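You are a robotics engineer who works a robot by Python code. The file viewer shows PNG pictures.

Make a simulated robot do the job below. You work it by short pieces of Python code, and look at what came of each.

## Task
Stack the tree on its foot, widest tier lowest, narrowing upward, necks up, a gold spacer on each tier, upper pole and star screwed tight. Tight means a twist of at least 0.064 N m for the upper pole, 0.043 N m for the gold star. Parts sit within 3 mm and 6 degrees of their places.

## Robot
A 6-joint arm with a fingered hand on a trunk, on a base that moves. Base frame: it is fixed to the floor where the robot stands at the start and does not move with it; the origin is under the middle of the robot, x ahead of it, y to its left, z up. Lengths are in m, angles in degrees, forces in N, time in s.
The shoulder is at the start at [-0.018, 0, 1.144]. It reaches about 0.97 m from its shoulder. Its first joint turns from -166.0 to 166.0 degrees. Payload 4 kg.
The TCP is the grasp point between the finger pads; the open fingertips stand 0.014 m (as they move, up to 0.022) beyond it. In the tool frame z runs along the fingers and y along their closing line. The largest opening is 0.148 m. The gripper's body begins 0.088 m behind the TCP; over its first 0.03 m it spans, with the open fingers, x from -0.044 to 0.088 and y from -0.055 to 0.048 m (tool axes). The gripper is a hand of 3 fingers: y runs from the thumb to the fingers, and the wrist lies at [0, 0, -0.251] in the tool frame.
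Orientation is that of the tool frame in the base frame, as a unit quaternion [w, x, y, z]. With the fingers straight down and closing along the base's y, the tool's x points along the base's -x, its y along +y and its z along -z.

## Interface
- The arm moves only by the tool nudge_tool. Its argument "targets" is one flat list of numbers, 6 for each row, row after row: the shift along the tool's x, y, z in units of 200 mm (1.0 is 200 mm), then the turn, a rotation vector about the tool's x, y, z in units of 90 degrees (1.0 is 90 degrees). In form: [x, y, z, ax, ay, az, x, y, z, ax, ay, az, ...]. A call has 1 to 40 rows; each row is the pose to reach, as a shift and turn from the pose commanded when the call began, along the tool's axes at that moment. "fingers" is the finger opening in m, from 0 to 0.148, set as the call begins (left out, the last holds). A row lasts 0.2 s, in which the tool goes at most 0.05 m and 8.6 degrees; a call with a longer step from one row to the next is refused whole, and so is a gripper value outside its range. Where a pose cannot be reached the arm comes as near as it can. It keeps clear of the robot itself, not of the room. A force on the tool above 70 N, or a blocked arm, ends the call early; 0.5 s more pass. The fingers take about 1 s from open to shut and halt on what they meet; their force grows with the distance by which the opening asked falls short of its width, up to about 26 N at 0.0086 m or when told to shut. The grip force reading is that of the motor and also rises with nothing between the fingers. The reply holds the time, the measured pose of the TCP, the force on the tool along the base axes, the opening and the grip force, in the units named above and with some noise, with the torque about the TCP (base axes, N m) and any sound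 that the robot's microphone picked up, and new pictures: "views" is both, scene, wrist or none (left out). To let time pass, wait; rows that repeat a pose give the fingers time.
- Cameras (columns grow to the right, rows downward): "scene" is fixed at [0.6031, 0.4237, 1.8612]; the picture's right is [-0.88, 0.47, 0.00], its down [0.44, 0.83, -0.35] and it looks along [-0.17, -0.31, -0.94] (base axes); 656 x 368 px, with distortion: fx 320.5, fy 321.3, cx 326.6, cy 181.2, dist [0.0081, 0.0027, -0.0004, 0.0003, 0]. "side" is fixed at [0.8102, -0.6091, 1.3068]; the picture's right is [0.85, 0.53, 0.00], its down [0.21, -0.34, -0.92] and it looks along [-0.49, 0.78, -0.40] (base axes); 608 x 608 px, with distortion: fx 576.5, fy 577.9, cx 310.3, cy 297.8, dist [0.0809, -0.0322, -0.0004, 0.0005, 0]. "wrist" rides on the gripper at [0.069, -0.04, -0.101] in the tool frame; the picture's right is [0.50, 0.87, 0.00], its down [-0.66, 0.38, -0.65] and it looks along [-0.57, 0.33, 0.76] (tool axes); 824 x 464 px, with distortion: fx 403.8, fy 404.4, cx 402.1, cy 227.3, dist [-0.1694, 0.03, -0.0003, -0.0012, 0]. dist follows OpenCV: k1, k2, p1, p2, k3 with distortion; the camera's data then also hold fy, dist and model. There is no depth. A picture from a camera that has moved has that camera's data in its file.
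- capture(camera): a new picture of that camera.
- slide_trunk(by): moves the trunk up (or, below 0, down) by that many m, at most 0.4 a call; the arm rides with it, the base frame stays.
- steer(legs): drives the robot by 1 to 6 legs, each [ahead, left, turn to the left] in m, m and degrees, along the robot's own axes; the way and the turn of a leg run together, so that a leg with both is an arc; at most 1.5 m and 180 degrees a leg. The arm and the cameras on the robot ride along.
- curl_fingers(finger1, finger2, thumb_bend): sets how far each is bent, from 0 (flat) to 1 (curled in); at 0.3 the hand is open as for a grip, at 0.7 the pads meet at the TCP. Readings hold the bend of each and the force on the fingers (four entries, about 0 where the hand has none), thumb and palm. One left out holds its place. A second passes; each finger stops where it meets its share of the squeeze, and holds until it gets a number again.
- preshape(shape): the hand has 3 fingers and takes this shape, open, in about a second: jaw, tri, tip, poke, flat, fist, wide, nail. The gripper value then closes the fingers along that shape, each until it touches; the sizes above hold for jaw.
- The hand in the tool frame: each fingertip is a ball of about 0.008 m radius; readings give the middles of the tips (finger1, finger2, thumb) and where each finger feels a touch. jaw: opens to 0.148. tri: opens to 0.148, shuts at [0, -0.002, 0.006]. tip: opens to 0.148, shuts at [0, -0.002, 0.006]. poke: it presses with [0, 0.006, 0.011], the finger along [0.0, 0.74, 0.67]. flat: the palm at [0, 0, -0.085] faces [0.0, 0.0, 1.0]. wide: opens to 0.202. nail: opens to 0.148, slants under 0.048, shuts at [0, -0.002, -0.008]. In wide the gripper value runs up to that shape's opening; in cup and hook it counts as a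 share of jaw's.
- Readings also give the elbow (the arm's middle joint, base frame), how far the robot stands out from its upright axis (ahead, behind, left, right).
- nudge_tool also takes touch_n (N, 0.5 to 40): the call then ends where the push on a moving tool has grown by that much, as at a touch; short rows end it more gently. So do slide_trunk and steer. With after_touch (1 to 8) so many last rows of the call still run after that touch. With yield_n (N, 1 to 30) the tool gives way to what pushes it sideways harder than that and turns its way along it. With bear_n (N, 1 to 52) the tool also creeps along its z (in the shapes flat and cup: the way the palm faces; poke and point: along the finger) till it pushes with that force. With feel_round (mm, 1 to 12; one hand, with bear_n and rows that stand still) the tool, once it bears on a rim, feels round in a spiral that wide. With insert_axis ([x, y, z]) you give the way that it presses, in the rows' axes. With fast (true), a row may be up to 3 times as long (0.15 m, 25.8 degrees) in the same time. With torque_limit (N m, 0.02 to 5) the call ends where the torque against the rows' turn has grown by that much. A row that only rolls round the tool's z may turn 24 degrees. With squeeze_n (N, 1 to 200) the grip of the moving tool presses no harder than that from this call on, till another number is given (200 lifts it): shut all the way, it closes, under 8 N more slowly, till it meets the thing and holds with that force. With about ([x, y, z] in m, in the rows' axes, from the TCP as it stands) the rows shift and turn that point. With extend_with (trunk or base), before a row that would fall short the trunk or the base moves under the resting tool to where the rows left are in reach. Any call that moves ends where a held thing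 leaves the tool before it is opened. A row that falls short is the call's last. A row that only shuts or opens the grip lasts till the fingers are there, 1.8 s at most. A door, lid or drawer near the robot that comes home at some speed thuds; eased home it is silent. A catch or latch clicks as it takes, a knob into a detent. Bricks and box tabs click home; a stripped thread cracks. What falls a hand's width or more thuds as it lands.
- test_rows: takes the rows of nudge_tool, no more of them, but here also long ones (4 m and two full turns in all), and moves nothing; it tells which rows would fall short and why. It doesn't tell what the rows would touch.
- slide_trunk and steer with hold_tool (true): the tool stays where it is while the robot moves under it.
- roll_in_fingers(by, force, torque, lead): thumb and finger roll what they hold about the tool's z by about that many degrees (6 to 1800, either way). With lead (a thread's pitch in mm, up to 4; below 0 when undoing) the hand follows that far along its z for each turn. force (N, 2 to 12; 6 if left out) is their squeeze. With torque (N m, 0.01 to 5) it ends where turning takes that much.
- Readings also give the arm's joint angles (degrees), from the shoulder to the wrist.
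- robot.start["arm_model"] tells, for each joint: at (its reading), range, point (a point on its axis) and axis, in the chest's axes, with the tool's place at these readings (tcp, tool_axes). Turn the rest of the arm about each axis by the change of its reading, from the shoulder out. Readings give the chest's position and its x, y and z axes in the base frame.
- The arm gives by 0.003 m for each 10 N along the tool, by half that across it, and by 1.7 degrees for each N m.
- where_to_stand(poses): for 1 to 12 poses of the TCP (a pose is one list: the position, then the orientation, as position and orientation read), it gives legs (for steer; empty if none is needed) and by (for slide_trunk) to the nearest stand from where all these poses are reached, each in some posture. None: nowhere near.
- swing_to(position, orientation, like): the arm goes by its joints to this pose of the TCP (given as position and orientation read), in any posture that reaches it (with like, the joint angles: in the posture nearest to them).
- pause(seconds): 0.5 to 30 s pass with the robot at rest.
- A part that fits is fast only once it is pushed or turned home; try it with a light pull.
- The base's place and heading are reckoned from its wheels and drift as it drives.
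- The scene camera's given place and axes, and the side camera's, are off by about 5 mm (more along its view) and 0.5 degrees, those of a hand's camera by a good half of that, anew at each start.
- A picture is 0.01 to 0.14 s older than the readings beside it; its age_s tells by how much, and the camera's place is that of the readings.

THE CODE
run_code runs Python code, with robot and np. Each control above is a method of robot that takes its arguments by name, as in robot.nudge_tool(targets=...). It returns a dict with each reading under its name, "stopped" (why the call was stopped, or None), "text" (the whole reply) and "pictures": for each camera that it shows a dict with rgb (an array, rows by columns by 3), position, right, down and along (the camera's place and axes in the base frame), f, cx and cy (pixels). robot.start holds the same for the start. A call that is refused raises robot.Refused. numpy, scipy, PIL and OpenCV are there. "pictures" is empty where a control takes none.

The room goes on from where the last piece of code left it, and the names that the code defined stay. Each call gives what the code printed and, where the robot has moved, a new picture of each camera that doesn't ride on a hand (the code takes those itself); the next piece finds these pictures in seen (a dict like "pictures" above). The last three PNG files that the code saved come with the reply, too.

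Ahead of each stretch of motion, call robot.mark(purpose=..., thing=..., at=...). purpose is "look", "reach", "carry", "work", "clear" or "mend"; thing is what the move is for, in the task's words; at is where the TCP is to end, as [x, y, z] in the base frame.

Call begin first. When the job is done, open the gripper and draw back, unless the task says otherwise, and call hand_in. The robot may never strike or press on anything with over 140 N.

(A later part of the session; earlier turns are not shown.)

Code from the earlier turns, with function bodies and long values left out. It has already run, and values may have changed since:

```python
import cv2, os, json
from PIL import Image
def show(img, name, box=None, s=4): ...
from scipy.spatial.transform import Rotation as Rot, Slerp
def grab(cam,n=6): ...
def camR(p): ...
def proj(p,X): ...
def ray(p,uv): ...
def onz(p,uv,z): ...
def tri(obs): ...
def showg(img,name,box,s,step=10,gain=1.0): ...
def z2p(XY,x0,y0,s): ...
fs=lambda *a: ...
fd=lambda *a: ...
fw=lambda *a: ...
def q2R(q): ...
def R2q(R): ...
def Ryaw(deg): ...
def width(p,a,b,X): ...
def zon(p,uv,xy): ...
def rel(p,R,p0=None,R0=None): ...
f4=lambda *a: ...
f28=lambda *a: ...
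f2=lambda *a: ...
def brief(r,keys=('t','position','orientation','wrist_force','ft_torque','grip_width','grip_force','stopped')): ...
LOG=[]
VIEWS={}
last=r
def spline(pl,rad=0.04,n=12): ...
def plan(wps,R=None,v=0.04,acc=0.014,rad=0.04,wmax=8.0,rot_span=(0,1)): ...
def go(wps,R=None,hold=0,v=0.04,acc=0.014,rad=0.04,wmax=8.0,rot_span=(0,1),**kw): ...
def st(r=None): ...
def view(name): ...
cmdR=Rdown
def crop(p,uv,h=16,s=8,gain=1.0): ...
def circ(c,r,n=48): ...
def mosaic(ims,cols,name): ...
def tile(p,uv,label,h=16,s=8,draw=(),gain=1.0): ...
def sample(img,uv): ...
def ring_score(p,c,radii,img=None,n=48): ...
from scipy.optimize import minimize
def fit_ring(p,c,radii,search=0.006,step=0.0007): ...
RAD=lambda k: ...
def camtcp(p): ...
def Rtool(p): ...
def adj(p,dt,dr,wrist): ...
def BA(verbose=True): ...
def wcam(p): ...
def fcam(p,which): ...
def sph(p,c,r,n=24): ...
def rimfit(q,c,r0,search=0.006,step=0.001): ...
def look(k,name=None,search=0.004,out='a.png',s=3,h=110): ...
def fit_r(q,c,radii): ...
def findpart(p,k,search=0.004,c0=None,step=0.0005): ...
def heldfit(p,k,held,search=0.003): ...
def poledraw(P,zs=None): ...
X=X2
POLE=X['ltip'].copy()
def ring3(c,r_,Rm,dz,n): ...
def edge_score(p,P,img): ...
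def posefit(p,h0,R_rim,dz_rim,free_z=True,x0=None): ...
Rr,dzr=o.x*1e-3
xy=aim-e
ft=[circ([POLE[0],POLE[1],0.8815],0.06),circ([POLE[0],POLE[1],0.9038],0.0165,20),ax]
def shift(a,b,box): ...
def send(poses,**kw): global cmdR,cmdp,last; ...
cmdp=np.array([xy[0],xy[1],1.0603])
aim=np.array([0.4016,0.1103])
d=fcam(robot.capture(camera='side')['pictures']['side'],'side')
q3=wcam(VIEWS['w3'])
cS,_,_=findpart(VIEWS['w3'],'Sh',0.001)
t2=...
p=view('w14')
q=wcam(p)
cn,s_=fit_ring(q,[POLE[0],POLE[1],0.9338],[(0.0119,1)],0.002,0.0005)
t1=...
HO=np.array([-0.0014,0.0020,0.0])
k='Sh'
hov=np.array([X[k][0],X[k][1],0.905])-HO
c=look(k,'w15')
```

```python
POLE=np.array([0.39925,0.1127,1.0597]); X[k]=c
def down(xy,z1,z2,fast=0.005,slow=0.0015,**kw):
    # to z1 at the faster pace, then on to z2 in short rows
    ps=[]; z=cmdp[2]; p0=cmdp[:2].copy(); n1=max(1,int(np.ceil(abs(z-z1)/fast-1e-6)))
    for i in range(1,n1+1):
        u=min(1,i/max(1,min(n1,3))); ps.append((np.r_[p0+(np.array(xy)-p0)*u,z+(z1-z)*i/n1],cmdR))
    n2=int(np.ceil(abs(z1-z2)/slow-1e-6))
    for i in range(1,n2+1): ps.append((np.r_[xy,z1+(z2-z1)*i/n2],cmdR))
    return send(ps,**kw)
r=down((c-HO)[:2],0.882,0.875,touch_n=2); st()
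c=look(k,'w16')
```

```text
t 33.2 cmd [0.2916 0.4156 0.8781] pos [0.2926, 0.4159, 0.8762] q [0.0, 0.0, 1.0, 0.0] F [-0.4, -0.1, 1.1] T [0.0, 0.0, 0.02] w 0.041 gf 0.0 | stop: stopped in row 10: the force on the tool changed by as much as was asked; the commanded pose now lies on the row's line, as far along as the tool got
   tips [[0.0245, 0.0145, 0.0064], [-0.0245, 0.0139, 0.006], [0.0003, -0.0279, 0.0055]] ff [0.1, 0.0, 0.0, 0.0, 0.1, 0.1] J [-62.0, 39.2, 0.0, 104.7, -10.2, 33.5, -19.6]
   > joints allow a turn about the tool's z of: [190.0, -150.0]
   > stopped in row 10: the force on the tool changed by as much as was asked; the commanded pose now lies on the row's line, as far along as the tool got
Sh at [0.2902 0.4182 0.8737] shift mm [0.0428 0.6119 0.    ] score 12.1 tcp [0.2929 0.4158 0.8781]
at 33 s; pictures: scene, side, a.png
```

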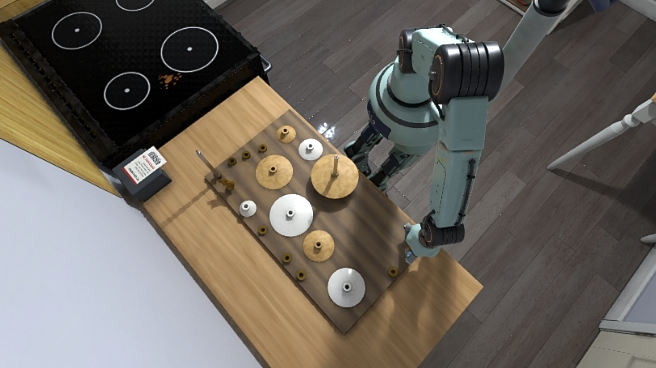

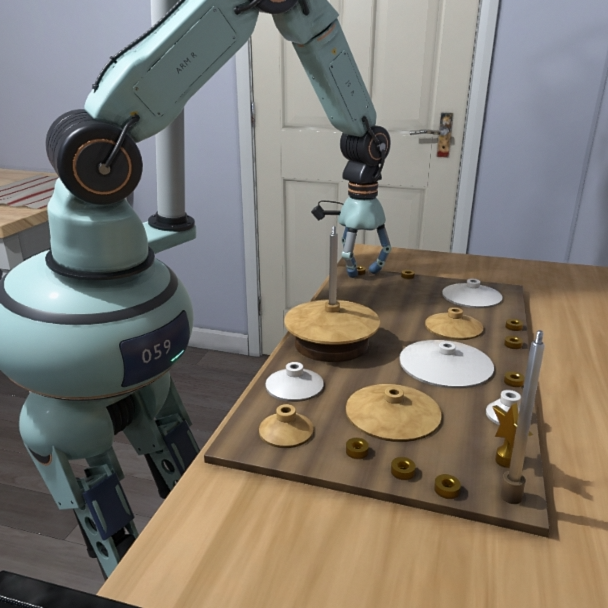

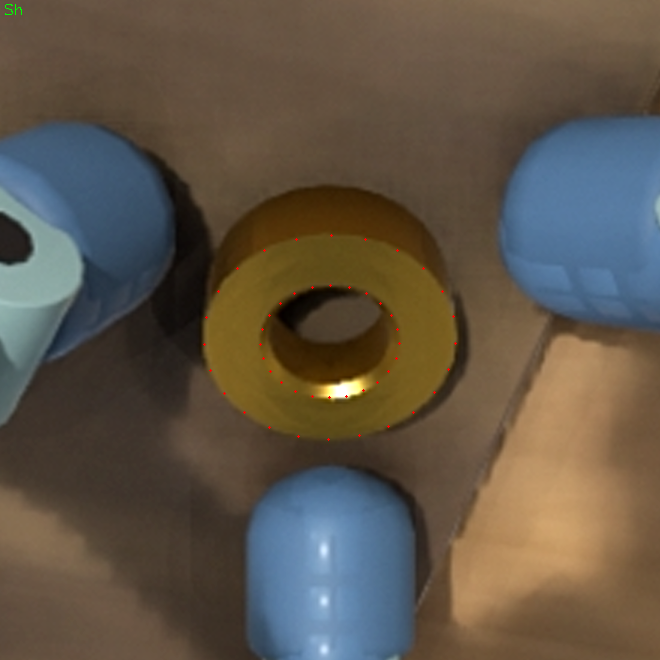

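```python
r=send([(cmdp,cmdR)],fingers=0.0,squeeze_n=8); st()
c=look(k,'w17'); held=c-camtcp(VIEWS['w17']); print(held)
```

```text
t 33.9 cmd [0.2916 0.4156 0.8781] pos [0.2927, 0.416, 0.8763] q [0.0, 0.0, 1.0, 0.0] F [-0.4, -0.8, 0.4] T [0.0, -0.01, 0.0] w 0.0267 gf 0.1 | stop: None
   tips [[0.0189, 0.011, 0.0054], [-0.019, 0.0111, 0.0056], [0.0001, -0.0196, 0.0066]] ff [0.1, 0.3, 0.0, 0.0, 0.0, 0.1] J [-62.0, 39.2, 0.0, 104.7, -10.2, 33.5, -19.6]
   > mean force: [0.03, 0.24, 0.4]
   > joints allow a turn about the tool's z of: [190.0, -150.0]
Sh at [0.2899 0.4195 0.8737] shift mm [-0.23    1.9196  0.    ] score 12.4 tcp [0.293  0.4159 0.8782]
[-0.0031  0.0036 -0.0045]
at 34 s; pictures: scene, side, a.png
```

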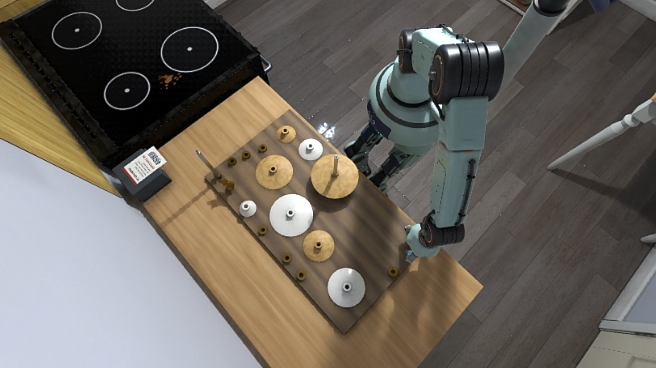

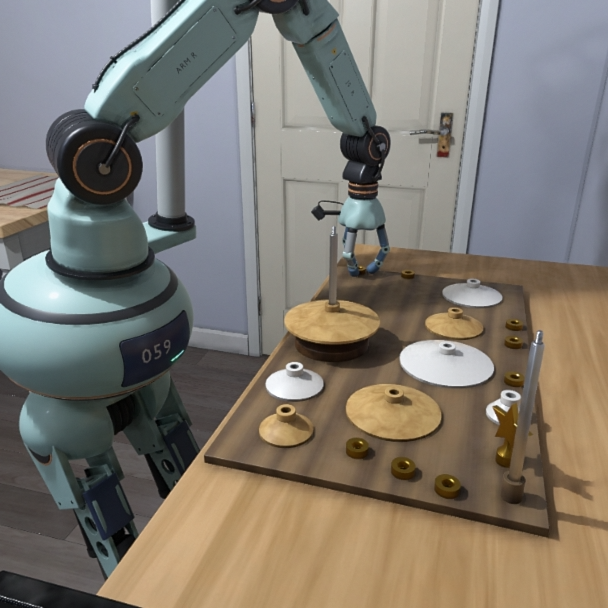

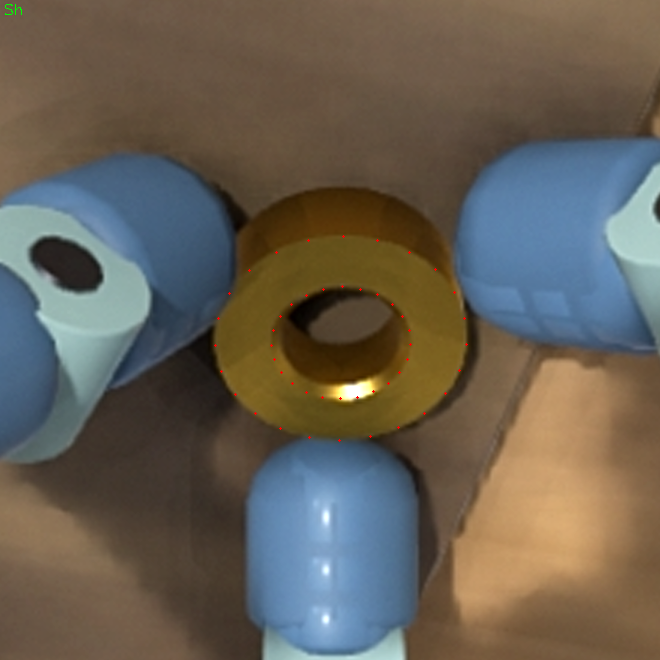

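```python
r=robot.pause(seconds=0.6); last=r; st()
c=look(k,'w17'); held=c-camtcp(VIEWS['w17']); print(held)
```

```text
t 34.5 cmd [0.2916 0.4156 0.8781] pos [0.2926, 0.416, 0.8761] q [0.0, 0.0, 1.0, 0.0] F [0.4, 0.5, 0.3] T [0.05, 0.01, 0.03] w 0.0226 gf 8.4 | stop: None
   tips [[0.018, 0.0104, 0.0055], [-0.0169, 0.0092, 0.0049], [0.0004, -0.017, 0.0061]] ff [4.5, 3.7, 0.0, 0.0, 4.4, 0.0] J [-62.0, 39.2, 0.0, 104.8, -10.2, 33.5, -19.6]
   > mean force: [0.2, 0.12, 1.04]
   > touch: [[0.0125, 0.0074, 0.0049], [-0.0097, 0.0077, 0.0051], [0.0008, -0.0112, 0.0066]]
Sh at [0.2898 0.4207 0.8737] shift mm [-0.4184  3.1063  0.    ] score 11.0 tcp [0.2929 0.4158 0.878 ]
[-0.0031  0.0049 -0.0044]
at 35 s; pictures: scene, side, a.png
```

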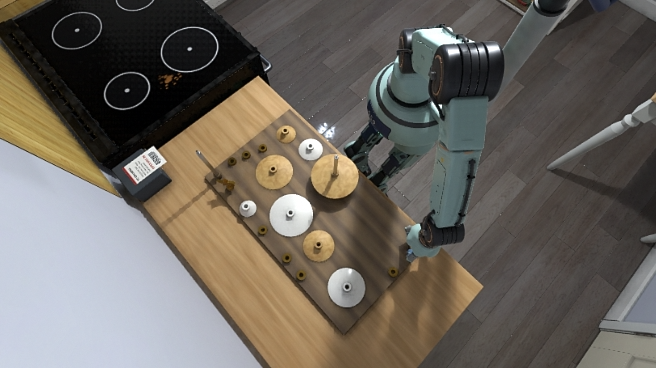

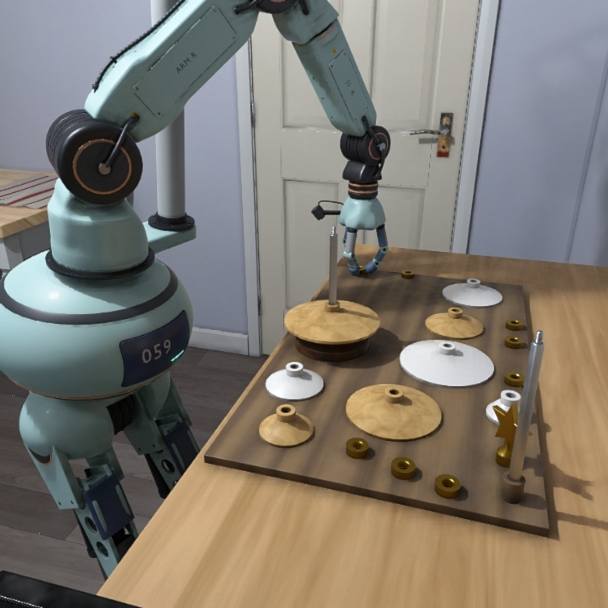

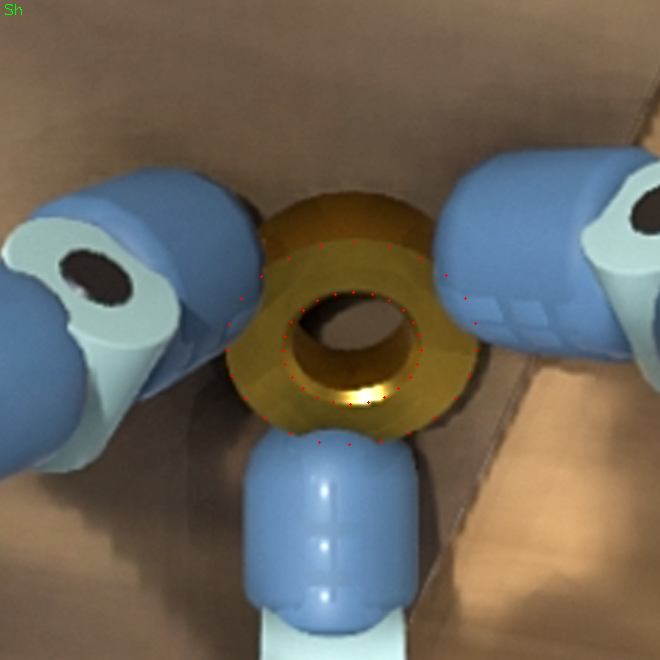

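```python
def carry(k,held,below,thing,zend,lift=0.06,clear=0.008,extra=None):
    # from the tray to just above the stud; 'below' is how far the part reaches under the TCP
    hov=np.array([POLE[0]-held[0],POLE[1]-held[1],POLE[2]+below+clear])
    robot.mark(purpose='carry',thing=thing,at=[float(hov[0]),float(hov[1]),float(zend)])
    a=cmdp.copy(); dv=hov[:2]-a[:2]; D=np.linalg.norm(dv); u=dv/D
    keep=extra or 0.10
    wps=[[a[0],a[1],a[2]+lift]]
    if D>keep+0.02: wps.append([*(hov[:2]-u*keep),hov[2]+0.016])
    else: wps[0][2]=hov[2]+0.016
    wps+=[[*(hov[:2]-u*0.012),hov[2]+0.012],hov]
    rad=[0.04]*(len(wps)-2)+[0.012]
    r=go(wps,rad=rad,hold=1); st(); return hov
def check(k,held,name,search=0.003):
    p=view(name); q=wcam(p); h,s_,c,rad=heldfit(p,k,held,search)
    print('tcp',camtcp(p),'-cmd mm',(camtcp(p)-cmdp)*1e3,'held',h,'score',round(s_,1),'bore-pole mm',(c-POLE)*1e3)
    d=fcam(robot.capture(camera='side')['pictures']['side'],'side')
    ax=np.array([[POLE[0],POLE[1],z] for z in np.arange(POLE[2]-0.06,POLE[2]+0.001,0.01)])
    mosaic([tile(q,(410,180),k,100,3,[circ(c,r_,24) for r_,_ in rad]+poledraw(POLE),1.2),tile(d,proj(d,POLE+[0,0,0.01])[0],'side',50,6,[ax])],2,'a.png')
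    return h
hov=carry(k,held,0.0145,'gold spacer',0.98)
held=check(k,held,'w18')
```

```text
t 37.7 cmd [0.4024 0.1078 1.0822] pos [0.4041, 0.1068, 1.0798] q [0.0, 0.0, 1.0, 0.0] F [-0.3, 0.0, -0.8] T [0.0, 0.0, -0.01] w 0.0218 gf 7.6 | stop: None
   tips [[0.018, 0.0104, 0.0055], [-0.0149, 0.0095, 0.0057], [0.0004, -0.017, 0.0061]] ff [7.1, 5.9, 0.0, 0.0, 6.6, 0.1] J [-22.4, -0.2, 0.0, 122.1, -3.0, 52.2, -66.0]
   > touch: [[0.0128, 0.0075, 0.0049], [-0.0091, 0.0076, 0.0052], [0.0008, -0.0108, 0.0063]]
   > joints allow a turn about the tool's z of: [230.0, -100.0]
tcp [0.4053 0.1068 1.0814] -cmd mm [ 2.8868 -1.0389 -0.8131] held [-0.0031  0.0054 -0.0044] score 12.1 bore-pole mm [ 2.8995 -0.5787 17.3198]
at 38 s; pictures: scene, side, a.png
```

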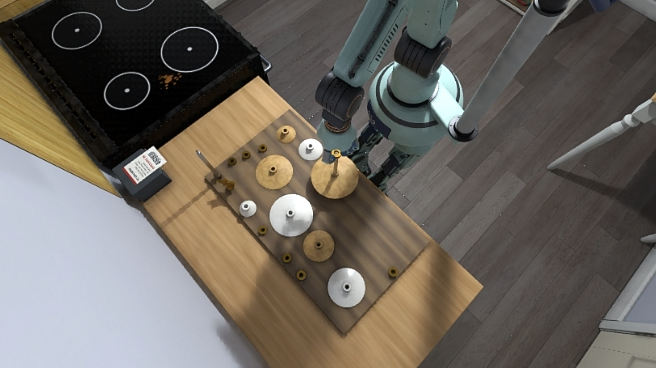

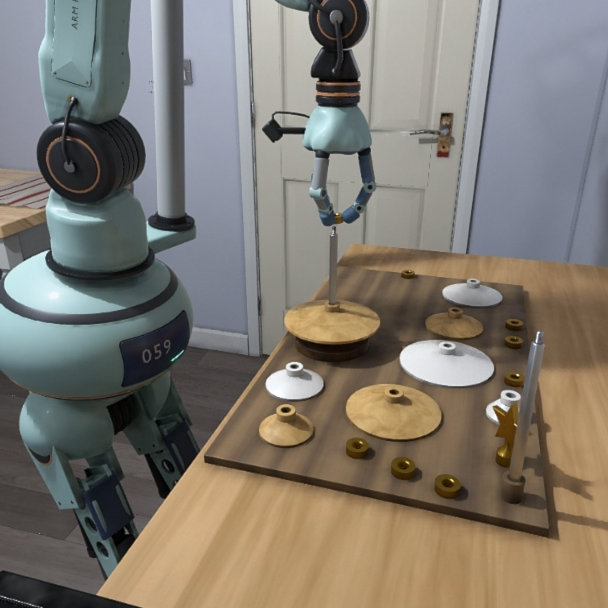

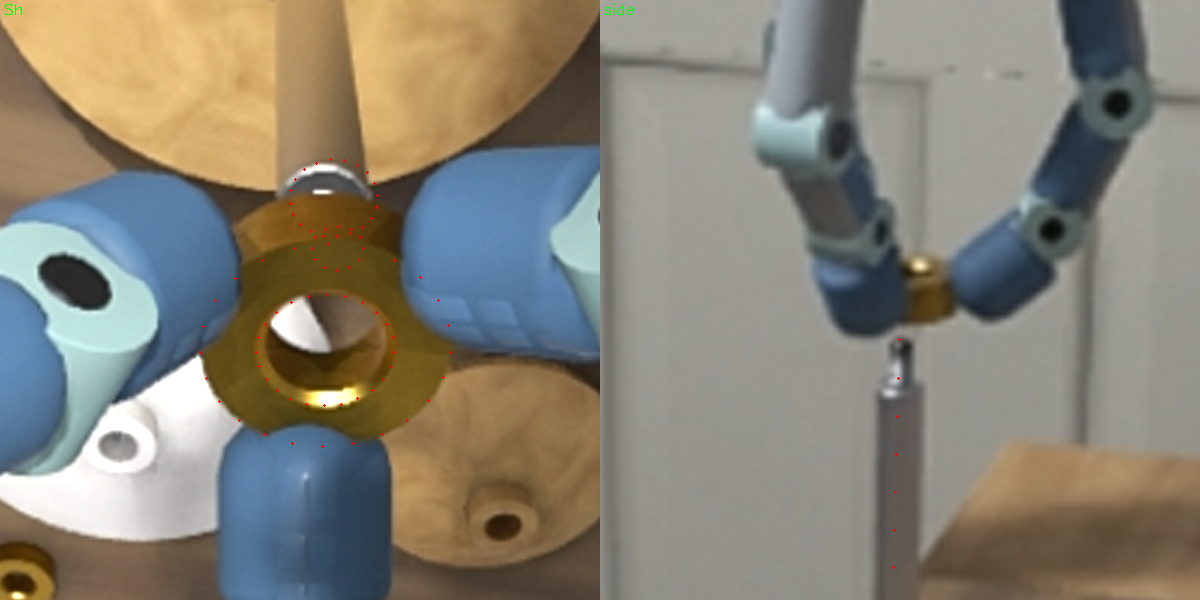

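```python
def line_score(q,P,img):
    u=proj(q,P); t=np.gradient(u,axis=0); nn=np.c_[t[:,1],-t[:,0]]; nn/=np.linalg.norm(nn,axis=1)[:,None]
    g=np.linalg.norm(sample(img,u+0.7*nn)-sample(img,u-0.7*nn),axis=-1); return np.mean(np.sqrt(g+4))
def pole_parts(q,xy,zs,R,length=0.05,arc=55):
    v=q['position'][:2]-xy; D=np.linalg.norm(v); a0=np.arctan2(v[1],v[0]); b=np.arccos(R/D); z=np.linspace(zs-length,zs-0.002,30)
    L=[np.c_[np.full(30,xy[0]+R*np.cos(a0+s*b)),np.full(30,xy[1]+R*np.sin(a0+s*b)),z] for s in(1,-1)]
    a=a0+np.radians(np.linspace(-arc,arc,30)); A=np.c_[xy[0]+R*np.cos(a),xy[1]+R*np.sin(a),np.full(30,zs-0.0006)]
    return L+[A]
def fitpole(p,P,R=0.0057,search=0.003,length=0.05,free_r=False):
    q=wcam(p); img=q['rgb'].astype(np.float32); zs=P[2]-0.0117
    def sc(x):
        L=pole_parts(q,P[:2]+x[:2]*1e-3,zs,R+(x[2]*1e-3 if free_r else 0),length)
        # the chamfer is a bright arc: take its outer flank
        u=proj(q,L[2]); t=np.gradient(u,axis=0); nn=np.c_[t[:,1],-t[:,0]]; nn/=np.linalg.norm(nn,axis=1)[:,None]; nn*=np.sign(nn[:,1].mean())
        g=(sample(img,u+0.8*nn)-sample(img,u-0.8*nn)).mean(-1)
        return line_score(q,L[0],img)+line_score(q,L[1],img)+np.mean(np.sqrt(np.clip(g,0,None)+4))
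    g=np.arange(-search,search+1e-9,0.0003)*1e3
    b=max(((sc(np.array([a,b_,0])),a,b_) for a in g for b_ in g))
    x0=np.array([b[1],b[2],0.]); o=minimize(lambda x:-sc(x),x0,method='Nelder-Mead',options=dict(xatol=0.02,fatol=1e-4,initial_simplex=x0+np.vstack([np.zeros(3),0.2*np.eye(3)])))
    xy=P[:2]+o.x[:2]*1e-3; return xy,-o.fun,R+(o.x[2]*1e-3 if free_r else 0)
ims=[]
for n_ in ['w2','w14','w18']:
    xy_,s_,R_=fitpole(VIEWS[n_],POLE,free_r=True); print(n_,xy_,s_,R_); xy_,s_,R_=fitpole(VIEWS[n_],POLE); print(n_,xy_,s_,R_)
    q=wcam(VIEWS[n_]); ims.append(tile(q,proj(q,[*xy_,1.046])[0],n_,40,6,[L[::3] for L in pole_parts(q,xy_,1.048,R_)]))
mosaic(ims,3,'a.png')
```

```text
w2 [0.4005 0.1121] 20.89179229736328 0.005912293086783765
w2 [0.4003 0.112 ] 20.439395904541016 0.0057
w14 [0.4006 0.1132] 16.04149055480957 0.005769421847250715
w14 [0.4006 0.1131] 15.940119743347168 0.0057
w18 [0.401  0.1123] 23.397281646728516 0.005904380637230535
w18 [0.4008 0.1122] 22.485088348388672 0.0057
at 38 s; pictures: a.png
```

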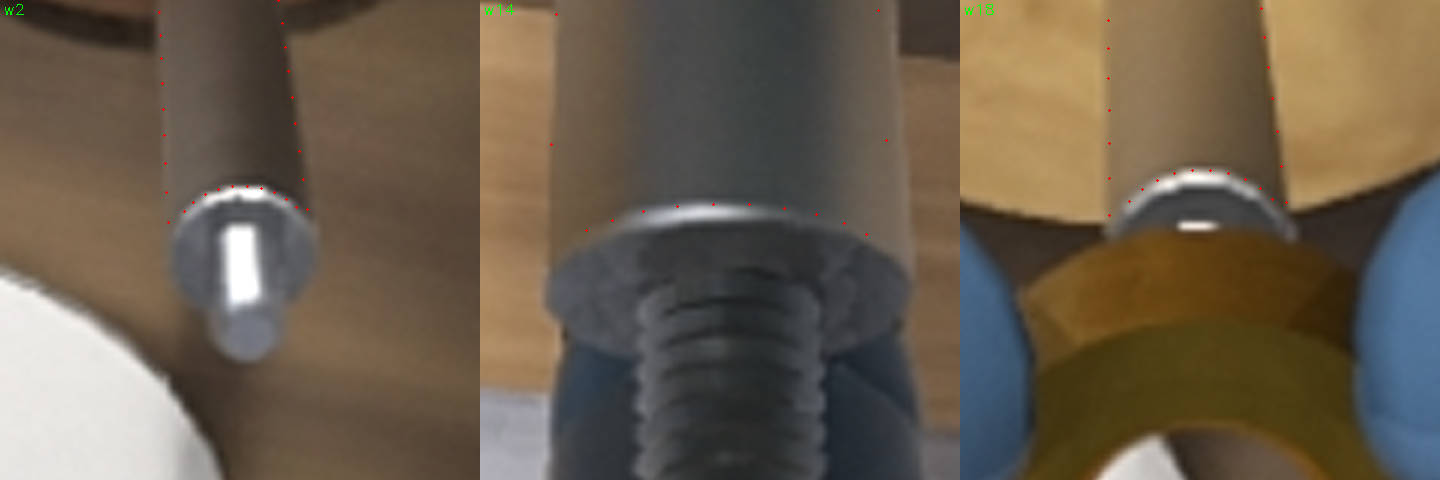

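```python
RP=0.0059
def thread(xy,z_entry,z_end,touch=2.5,slow_end=0.0):
    # down to the shoulder, slowly over it, then on to z_end
    ps=[]; z=cmdp[2]; p0=cmdp[:2].copy(); zs=[]
    def seg(a,b,s):
        n=max(1,int(np.ceil((a-b)/s-1e-6))); return list(np.linspace(a,b,n+1)[1:])
    zs=seg(z,z_entry+0.002,0.005)+seg(z_entry+0.002,z_entry-0.004,0.003)+seg(z_entry-0.004,z_end+slow_end,0.005)
    if slow_end: zs+=seg(z_end+slow_end,z_end,0.0015)
    for i,zz in enumerate(zs): ps.append((np.r_[p0+(np.array(xy)-p0)*min(1,(i+1)/1.0),zz],cmdR))
    r=send(ps,touch_n=touch); st(); return r
p=VIEWS['w18']; pxy,_,_=fitpole(p,POLE,RP); off=(camtcp(p)+held)[:2]-pxy; print(off*1e3)
r=thread(cmdp[:2]-off,1.048+0.0145,0.979)
p=view('w19'); q=wcam(p); h,s_,c,rad=heldfit(p,k,held); print(camtcp(p),h,s_, fitpole(p,POLE,RP))
d=fcam(robot.capture(camera='side')['pictures']['side'],'side')
mosaic([tile(q,(410,232),'w',150,2,[circ(c,0.0134,24)],1.1),tile(d,proj(d,[POLE[0],POLE[1],1.0])[0],'now',60,5)],2,'a.png')
```

```text
[ 1.1067 -0.2209]
t 39.6 cmd [0.4013 0.108  1.0602] pos [0.4028, 0.108, 1.0595] q [0.0, 0.0, 1.0, 0.0] F [0.2, -0.8, -0.8] T [0.01, -0.01, 0.0] w 0.0226 gf 7.9 | stop: stopped in row 7: the force on the tool changed by as much as was asked; the commanded pose now lies on the row's line, as far along as the tool got
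   tips [[0.0169, 0.011, 0.0063], [-0.0149, 0.0095, 0.0057], [-0.0007, -0.0161, 0.0047]] ff [7.5, 6.3, 0.0, 0.1, 7.1, 0.0] J [-22.5, 1.5, 0.0, 124.1, -3.3, 48.5, -65.5]
   > touch: [[0.0124, 0.0078, 0.0041], [-0.0095, 0.008, 0.0046], [0.0009, -0.0113, 0.0047]]
   > joints allow a turn about the tool's z of: [230.0, -100.0]
   > stopped in row 7: the force on the tool changed by as much as was asked; the commanded pose now lies on the row's line, as far along as the tool got
[0.404  0.1065 1.0602] [-0.0026  0.0056 -0.0044] 11.239994049072266 (array([0.4002, 0.1106]), np.float64(13.989459991455078), 0.0059)
at 40 s; pictures: scene, side, a.png
```

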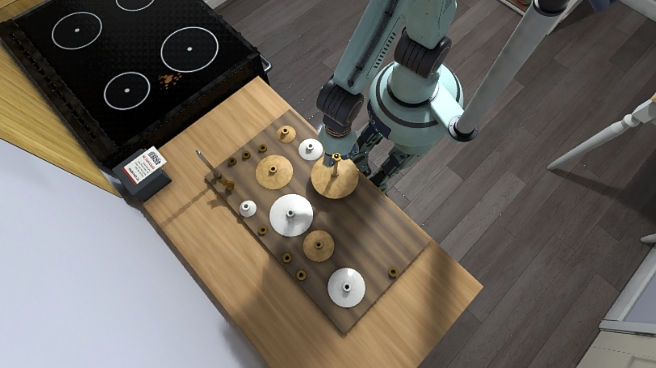

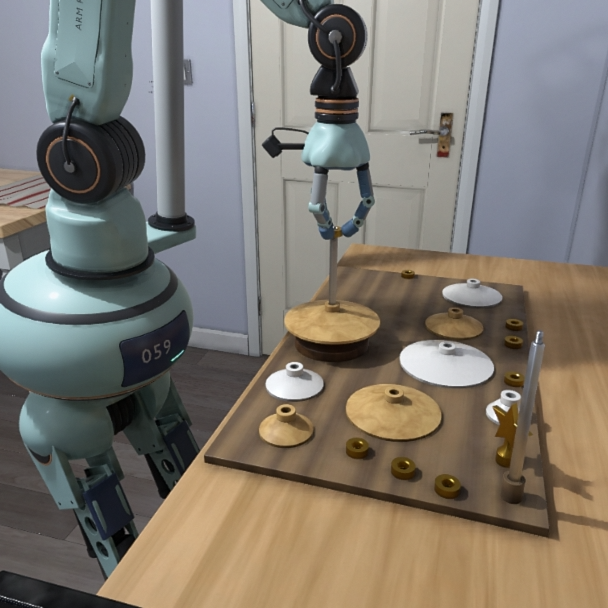

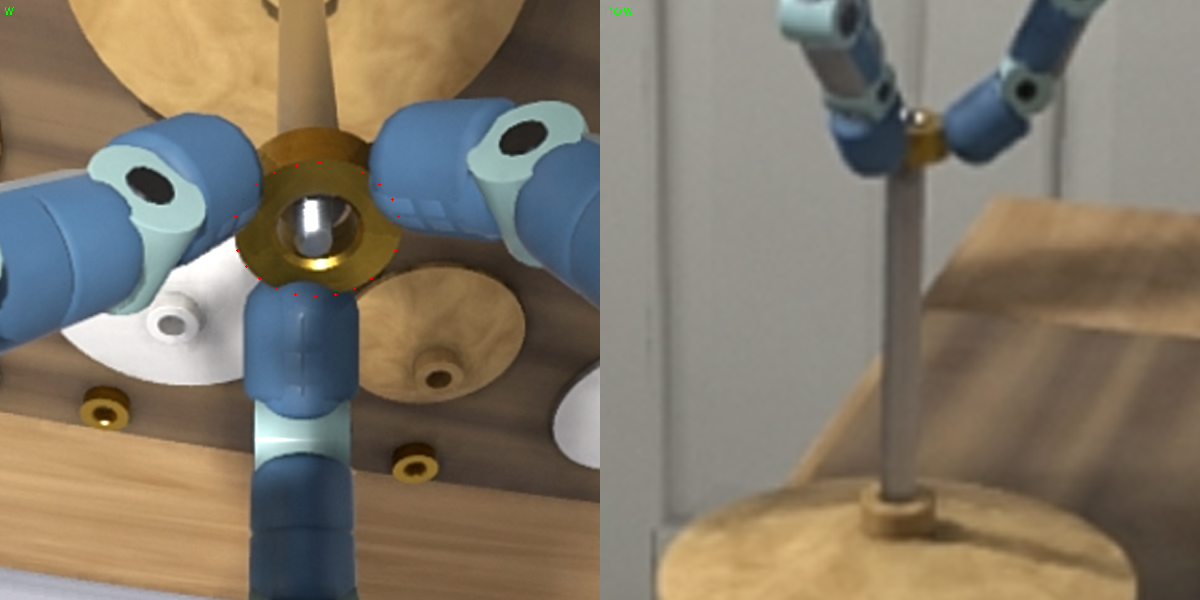

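```python
Image.fromarray(tile(q,proj(q,c)[0]+[0,-15],'w',60,8,[circ(c,0.0134,24),circ(c,0.0074,24),circ([c[0],c[1],1.0597],0.002,12),circ([c[0],c[1],1.048],0.0059,24)],1.3)).save('a.png')
print(c, proj(q,c)[0])
for z in (1.0597,): print(onz(q,np.array([417.5,237.0]),z))
```

```text
[0.4013 0.1121 1.0558] [418.5549 198.8267]
[0.4128 0.1185 1.0597]
at 40 s; pictures: a.png
```

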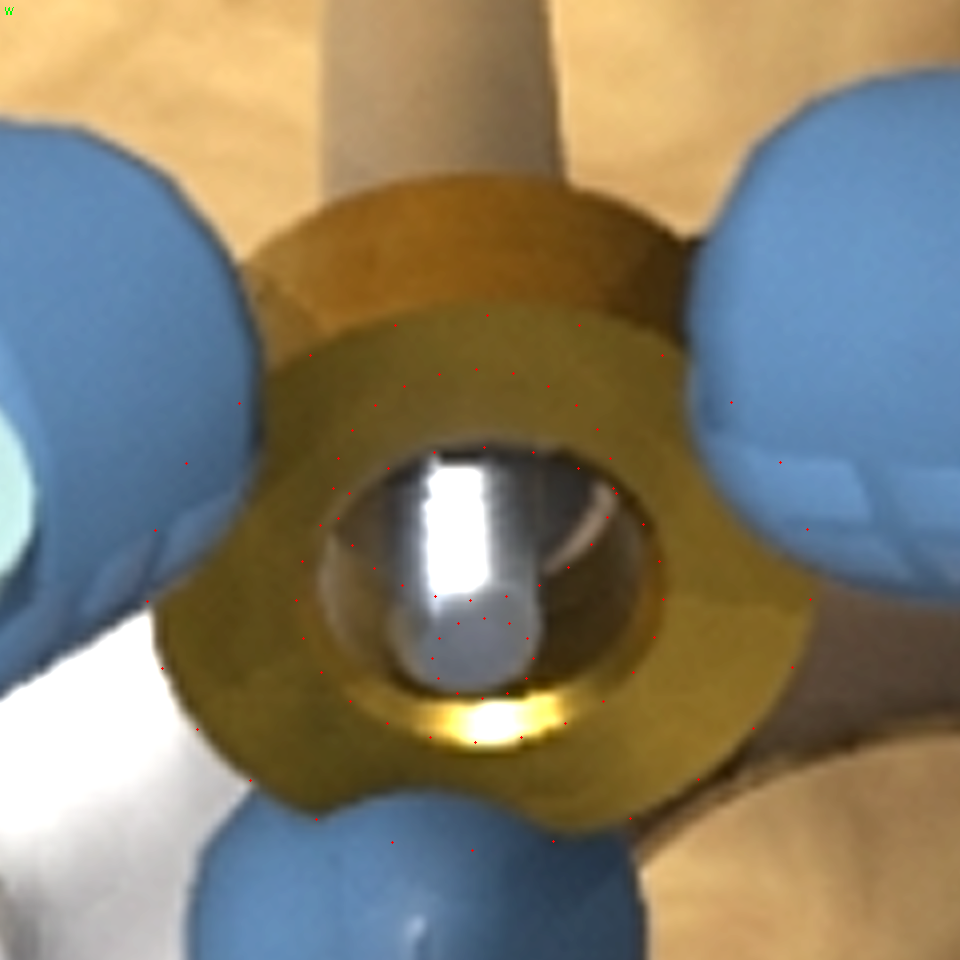

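```python
xy=cmdp[:2]+[0.0003,-0.00055]
r=send([(np.r_[xy,z_],cmdR) for z_ in [cmdp[2]-0.0005,1.057,1.054]+list(np.linspace(1.049,0.979,15))],touch_n=4); st()
p=view('w20'); q=wcam(p); h,s_,c,rad=heldfit(p,k,held); print(camtcp(p),h,s_, fitpole(p,POLE,RP))
d=fcam(robot.capture(camera='side')['pictures']['side'],'side')
mosaic([tile(q,(410,232),'w',150,2,[circ(c,0.0134,24)],1.1),tile(d,proj(d,[POLE[0],POLE[1],1.0])[0],'now',60,5)],2,'a.png')
```

```text
t 43.7 cmd [0.4016 0.1075 0.979 ] pos [0.4027, 0.1074, 0.9786] q [0.0, 0.0, 1.0, 0.0] F [0.8, -0.7, -0.1] T [0.02, -0.01, -0.02] w 0.0216 gf 7.9 | stop: None
   tips [[0.017, 0.0103, 0.0049], [-0.0153, 0.0096, 0.0046], [0.0007, -0.0166, 0.0054]] ff [8.0, 5.5, 0.0, 0.1, 7.0, 0.1] J [-21.9, 10.5, 0.0, 129.0, -4.2, 34.7, -64.8]
   > touch: [[0.0132, 0.0073, 0.0049], [-0.0106, 0.0073, 0.0048], [0.0017, -0.0107, 0.0061]]
   > joints allow a turn about the tool's z of: [230.0, -100.0]
[0.4031 0.1074 0.9804] [-0.0029  0.0058 -0.0044] 8.489004135131836 (array([0.4022, 0.1136]), np.float64(17.05169677734375), 0.0059)
at 44 s; pictures: scene, side, a.png
```

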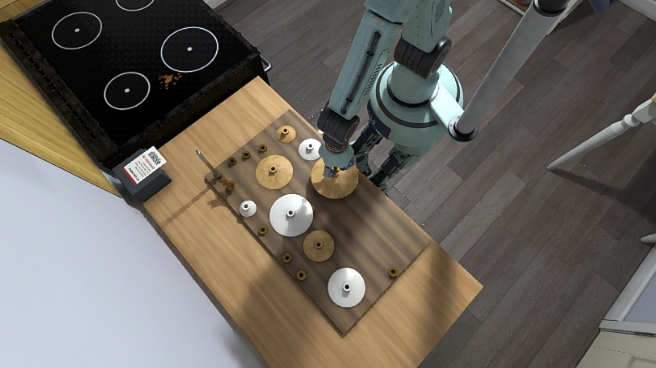

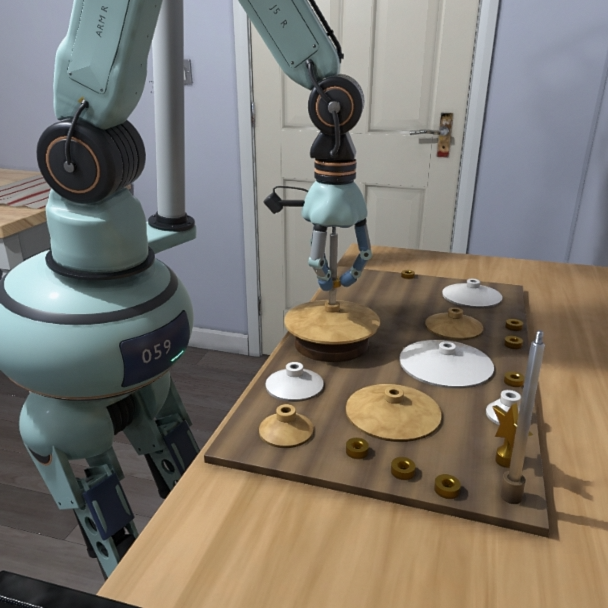

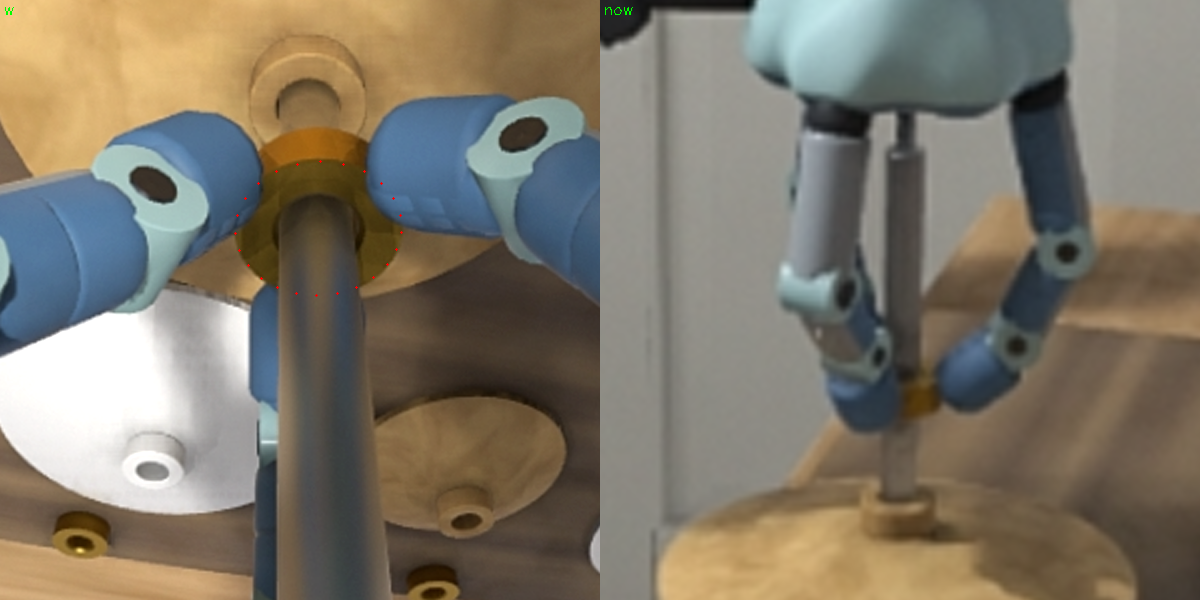

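```python
POLE=np.array([0.4004,0.1123,1.0597])
def release(thing,opening=0.04):
    robot.mark(purpose='clear',thing=thing,at=[float(cmdp[0]),float(cmdp[1]),float(POLE[2]+0.04)])
    r=send([(cmdp,cmdR)],fingers=opening)
    print('released: w',r['grip_width'],'F',r['wrist_force'],[l for l in r['text'].split('\n') if 'sound' in l or 'heard' in l])
def approach(k,thing,zh,zg,keep=0.03):
    hov=np.array([X[k][0],X[k][1],zh])-HO
    robot.mark(purpose='reach',thing=thing,at=[float(hov[0]),float(hov[1]),zg])
    a=cmdp.copy(); dv=hov[:2]-a[:2]; D=np.linalg.norm(dv); u=dv/D; ztop=POLE[2]+0.05
    far=min(D-0.001,0.17)
    wps=[[a[0],a[1],ztop],[*(a[:2]+u*far),ztop-0.02],[hov[0],hov[1],zh+0.05],hov]
    r=go(wps,rad=[0.025,0.06,0.04],hold=1); st()
    return look(k,'h'+k)
release('gold spacer')
k='T2'; c=approach(k,'second tier',0.922,0.897)
```

```text
released: w 0.0412 F [-0.7, 0.4, -1.0] []
t 48.3 cmd [0.5797 0.1485 0.922 ] pos [0.5815, 0.147, 0.9219] q [0.0, 0.0, 1.0, 0.0] F [-0.1, 0.8, -0.6] T [-0.04, 0.01, 0.02] w 0.0401 gf 0.0 | stop: None
   tips [[0.0246, 0.0135, 0.0062], [-0.0245, 0.0138, 0.0054], [-0.0003, -0.0281, 0.006]] ff [0.0, 0.1, 0.0, 0.1, 0.0, 0.0] J [-18.5, 36.9, 0.0, 92.7, -2.9, 44.3, -69.5]
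   > joints allow a turn about the tool's z of: [240.0, -100.0]
T2 at [0.5773 0.152  0.8946] shift mm [-0.9542  1.4866  0.    ] score 18.6 tcp [0.5815 0.1476 0.9215]
at 48 s; pictures: scene, side, a.png
```

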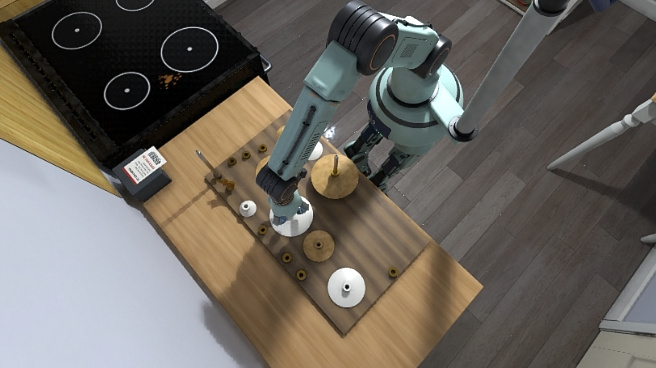

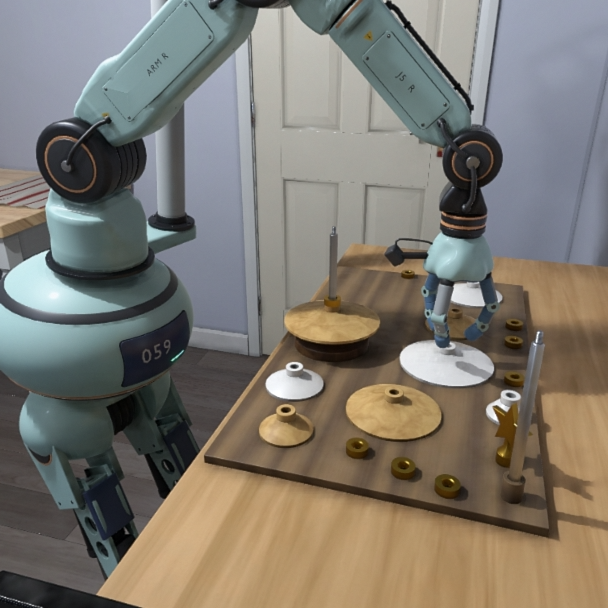

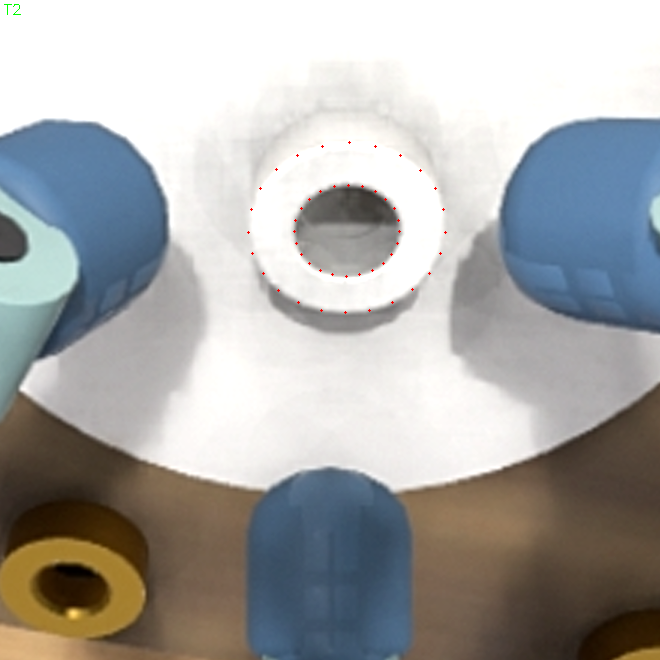

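```python
HO=np.array([-0.0020,0.0031,0.0])
def close(sq,rows=3):
    global last
    r=send([(cmdp,cmdR)]*rows,fingers=0.0,squeeze_n=sq)
    if r['grip_force']<0.5*sq:
        r=robot.pause(seconds=0.5); last=r
    st(); return r
def grasp(k,c,zg,sq,slow=0.0,touch=3,minscore=8):
    p=VIEWS['h'+k]; off=(c-camtcp(p)-HO)[:2]; X[k]=c
    r=down(cmdp[:2]+off,zg+slow,zg,touch_n=touch); st()
    p=view('g'+k); c2,s_,rad=findpart(p,k,0.003); e=(c2-camtcp(p)-HO)[:2]
    print('before closing: off centre mm',e*1e3,'score',round(s_,1),'z',camtcp(p)[2])
    if s_<minscore or np.linalg.norm(e)>0.0035 or camtcp(p)[2]>zg+0.004:
        Image.fromarray(tile(wcam(p),(410,190),k,150,2,[circ(c2,r_,24) for r_,_ in rad],1.2)).save('a.png'); print('NOT CLOSED'); return None
    X[k]=c2; close(sq)
    c3=look(k,'c'+k); h=c3-camtcp(VIEWS['c'+k]); print('held',h); return h
held=grasp(k,c,0.897,12)
```

```text
t 49.7 cmd [0.5775 0.1498 0.897 ] pos [0.5784, 0.1489, 0.8956] q [0.0, 0.0, 1.0, 0.0] F [0.4, 0.3, 0.1] T [-0.06, 0.03, -0.03] w 0.0401 gf 0.1 | stop: None
   tips [[0.0246, 0.0135, 0.0062], [-0.0245, 0.0138, 0.0054], [-0.0003, -0.0281, 0.006]] ff [0.0, 0.0, 0.1, 0.1, 0.1, 0.0] J [-18.8, 39.2, 0.0, 93.4, -3.1, 41.4, -68.9]
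   > joints allow a turn about the tool's z of: [240.0, -100.0]
before closing: off centre mm [ 0.3167 -2.129 ] score 17.2 z 0.8961440521183636
t 51.4 cmd [0.5775 0.1498 0.897 ] pos [0.5783, 0.1491, 0.8959] q [0.002, 0.0, 1.0, 0.001] F [2.0, -0.5, 1.9] T [0.0, -0.08, -0.01] w 0.0186 gf 11.7 | stop: None
   tips [[0.0113, 0.0079, 0.0053], [-0.014, 0.0075, 0.0061], [0.0001, -0.0181, 0.0055]] ff [9.8, 14.1, 0.0, 0.0, 12.7, 0.0] J [-18.9, 39.1, 0.0, 93.6, -3.2, 41.2, -68.8]
   > mean force: [0.65, 0.02, 1.21]
   > touch: [[0.0094, 0.0047, 0.0051], [-0.011, 0.0048, 0.0094], [-0.0007, -0.0129, 0.0057]]
   > joints allow a turn about the tool's z of: [240.0, -100.0]
T2 at [0.5775 0.1504 0.8946] shift mm [ 0.0001 -0.7242  0.    ] score 15.8 tcp [0.5789 0.1495 0.8968]
held [-0.0014  0.0009 -0.0022]
at 51 s; pictures: scene, side, a.png
```

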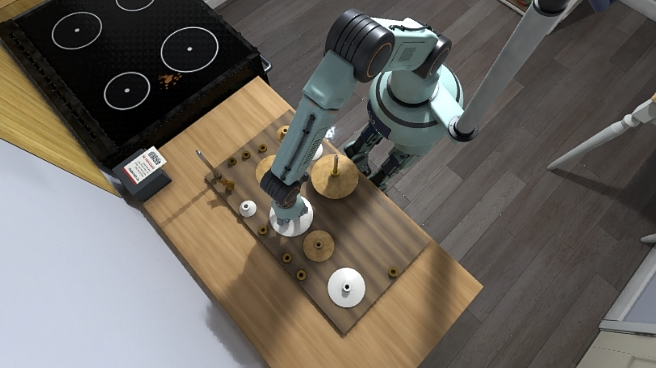

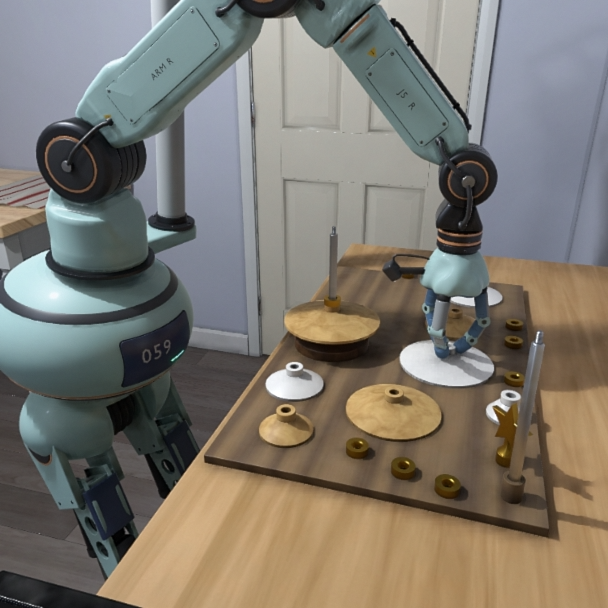

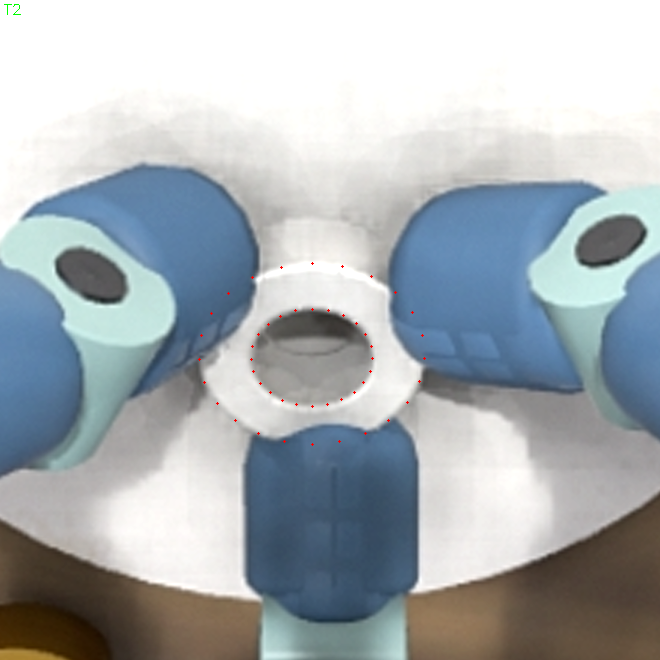

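```python
RIM={'T1':0.0753,'T2':0.0683,'T3':0.0613,'T4':0.0543,'T5':0.0473,'T6':0.0403,'T7':0.0333,'T8':0.0263}
def rimref(k,held):
    p=VIEWS['c'+k]; q=wcam(p); img=cv2.GaussianBlur(q['rgb'].astype(np.float32),(0,0),0.8); c=camtcp(p)+held
    best=max((edge_score(q,circ(c+[0,0,dz],r_,200),img),r_,dz) for r_ in RIM[k]+np.arange(-0.002,0.0021,0.0002) for dz in np.arange(-0.028,-0.0249,0.0005))
    print('rim',best); return best[1],best[2]
def carry(k,held,below,thing,zend,lift=0.06,clear=0.008,keep=0.10):
    hov=np.array([POLE[0]-held[0],POLE[1]-held[1],POLE[2]+below+clear])
    robot.mark(purpose='carry',thing=thing,at=[float(hov[0]),float(hov[1]),float(zend)])
    a=cmdp.copy(); dv=hov[:2]-a[:2]; D=np.linalg.norm(dv); u=dv/D
    wps=[[a[0],a[1],a[2]+lift]]
    if D>keep+0.02: wps.append([*(hov[:2]-u*keep),hov[2]+0.016])
    else: wps[0][2]=hov[2]+0.016
    wps+=[[*(hov[:2]-u*0.012),hov[2]+0.012],hov]
    rad=[0.04]*(len(wps)-2)+[0.012]
    r=go(wps,rad=rad,hold=2,acc=0.009); st(); return hov
def tiercheck(k,held,rim):
    p=view('o'+k); q=wcam(p); x,s_=posefit(p,held,rim[0],rim[1],0); t=camtcp(p)
    c=t+held+[x[0]*1e-3,x[1]*1e-3,0]; Rm=Rot.from_rotvec(np.radians([x[3],x[4],0])); mid=c+Rm.apply([0,0,-0.02])
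    print('tcp-cmd mm',(t-cmdp)*1e3,'neck shift',x[:2],'tilt',x[3:],'score',round(s_,1),'bore-pole mm',(mid-POLE)[:2]*1e3)
    d=fcam(robot.capture(camera='side')['pictures']['side'],'side'); rr=ring3(c,rim[0],Rm,rim[1],60)
    ax=np.array([[POLE[0],POLE[1],z] for z in np.arange(POLE[2]-0.06,POLE[2]+0.001,0.01)])
    mosaic([tile(q,(410,150),k,150,2,[ring3(c,0.0064,Rm,0,16),rr]+poledraw(POLE),1.0),tile(d,proj(d,POLE+[0,0,0.01])[0],'side',60,5,[ax,rr])],2,'a.png')
    return mid-t
rim=rimref(k,held)
hov=carry(k,held,0.0325,'second tier',0.979)
hm=tiercheck(k,held,rim)
```

```text
rim (np.float32(7.2429423), np.float64(0.0681), np.float64(-0.026))
t 54.3 cmd [0.4018 0.1114 1.1002] pos [0.4024, 0.1125, 1.0989] q [0.0, 0.0, 1.0, 0.0] F [-0.1, -0.2, -2.1] T [0.0, 0.02, -0.02] w 0.0182 gf 11.3 | stop: None
   tips [[0.0134, 0.0068, 0.0059], [-0.014, 0.0075, 0.0061], [0.0003, -0.0192, 0.0059]] ff [10.0, 9.6, 0.0, 0.1, 12.9, 0.0] J [-23.4, -1.8, 0.0, 120.6, -3.1, 55.4, -65.0]
   > mean force: [-0.11, 0.19, -2.4]
   > touch: [[0.01, 0.003, 0.0063], [-0.0096, 0.004, 0.0053], [-0.0005, -0.0141, 0.0064]]
   > joints allow a turn about the tool's z of: [230.0, -100.0]
tcp-cmd mm [ 1.7763 -0.4428 -0.6697] neck shift [-0.5418 -0.7022] tilt [1.4274 0.151 ] score 28.8 bore-pole mm [ 1.1817 -0.6467]
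at 54 s; pictures: scene, side, a.png
```

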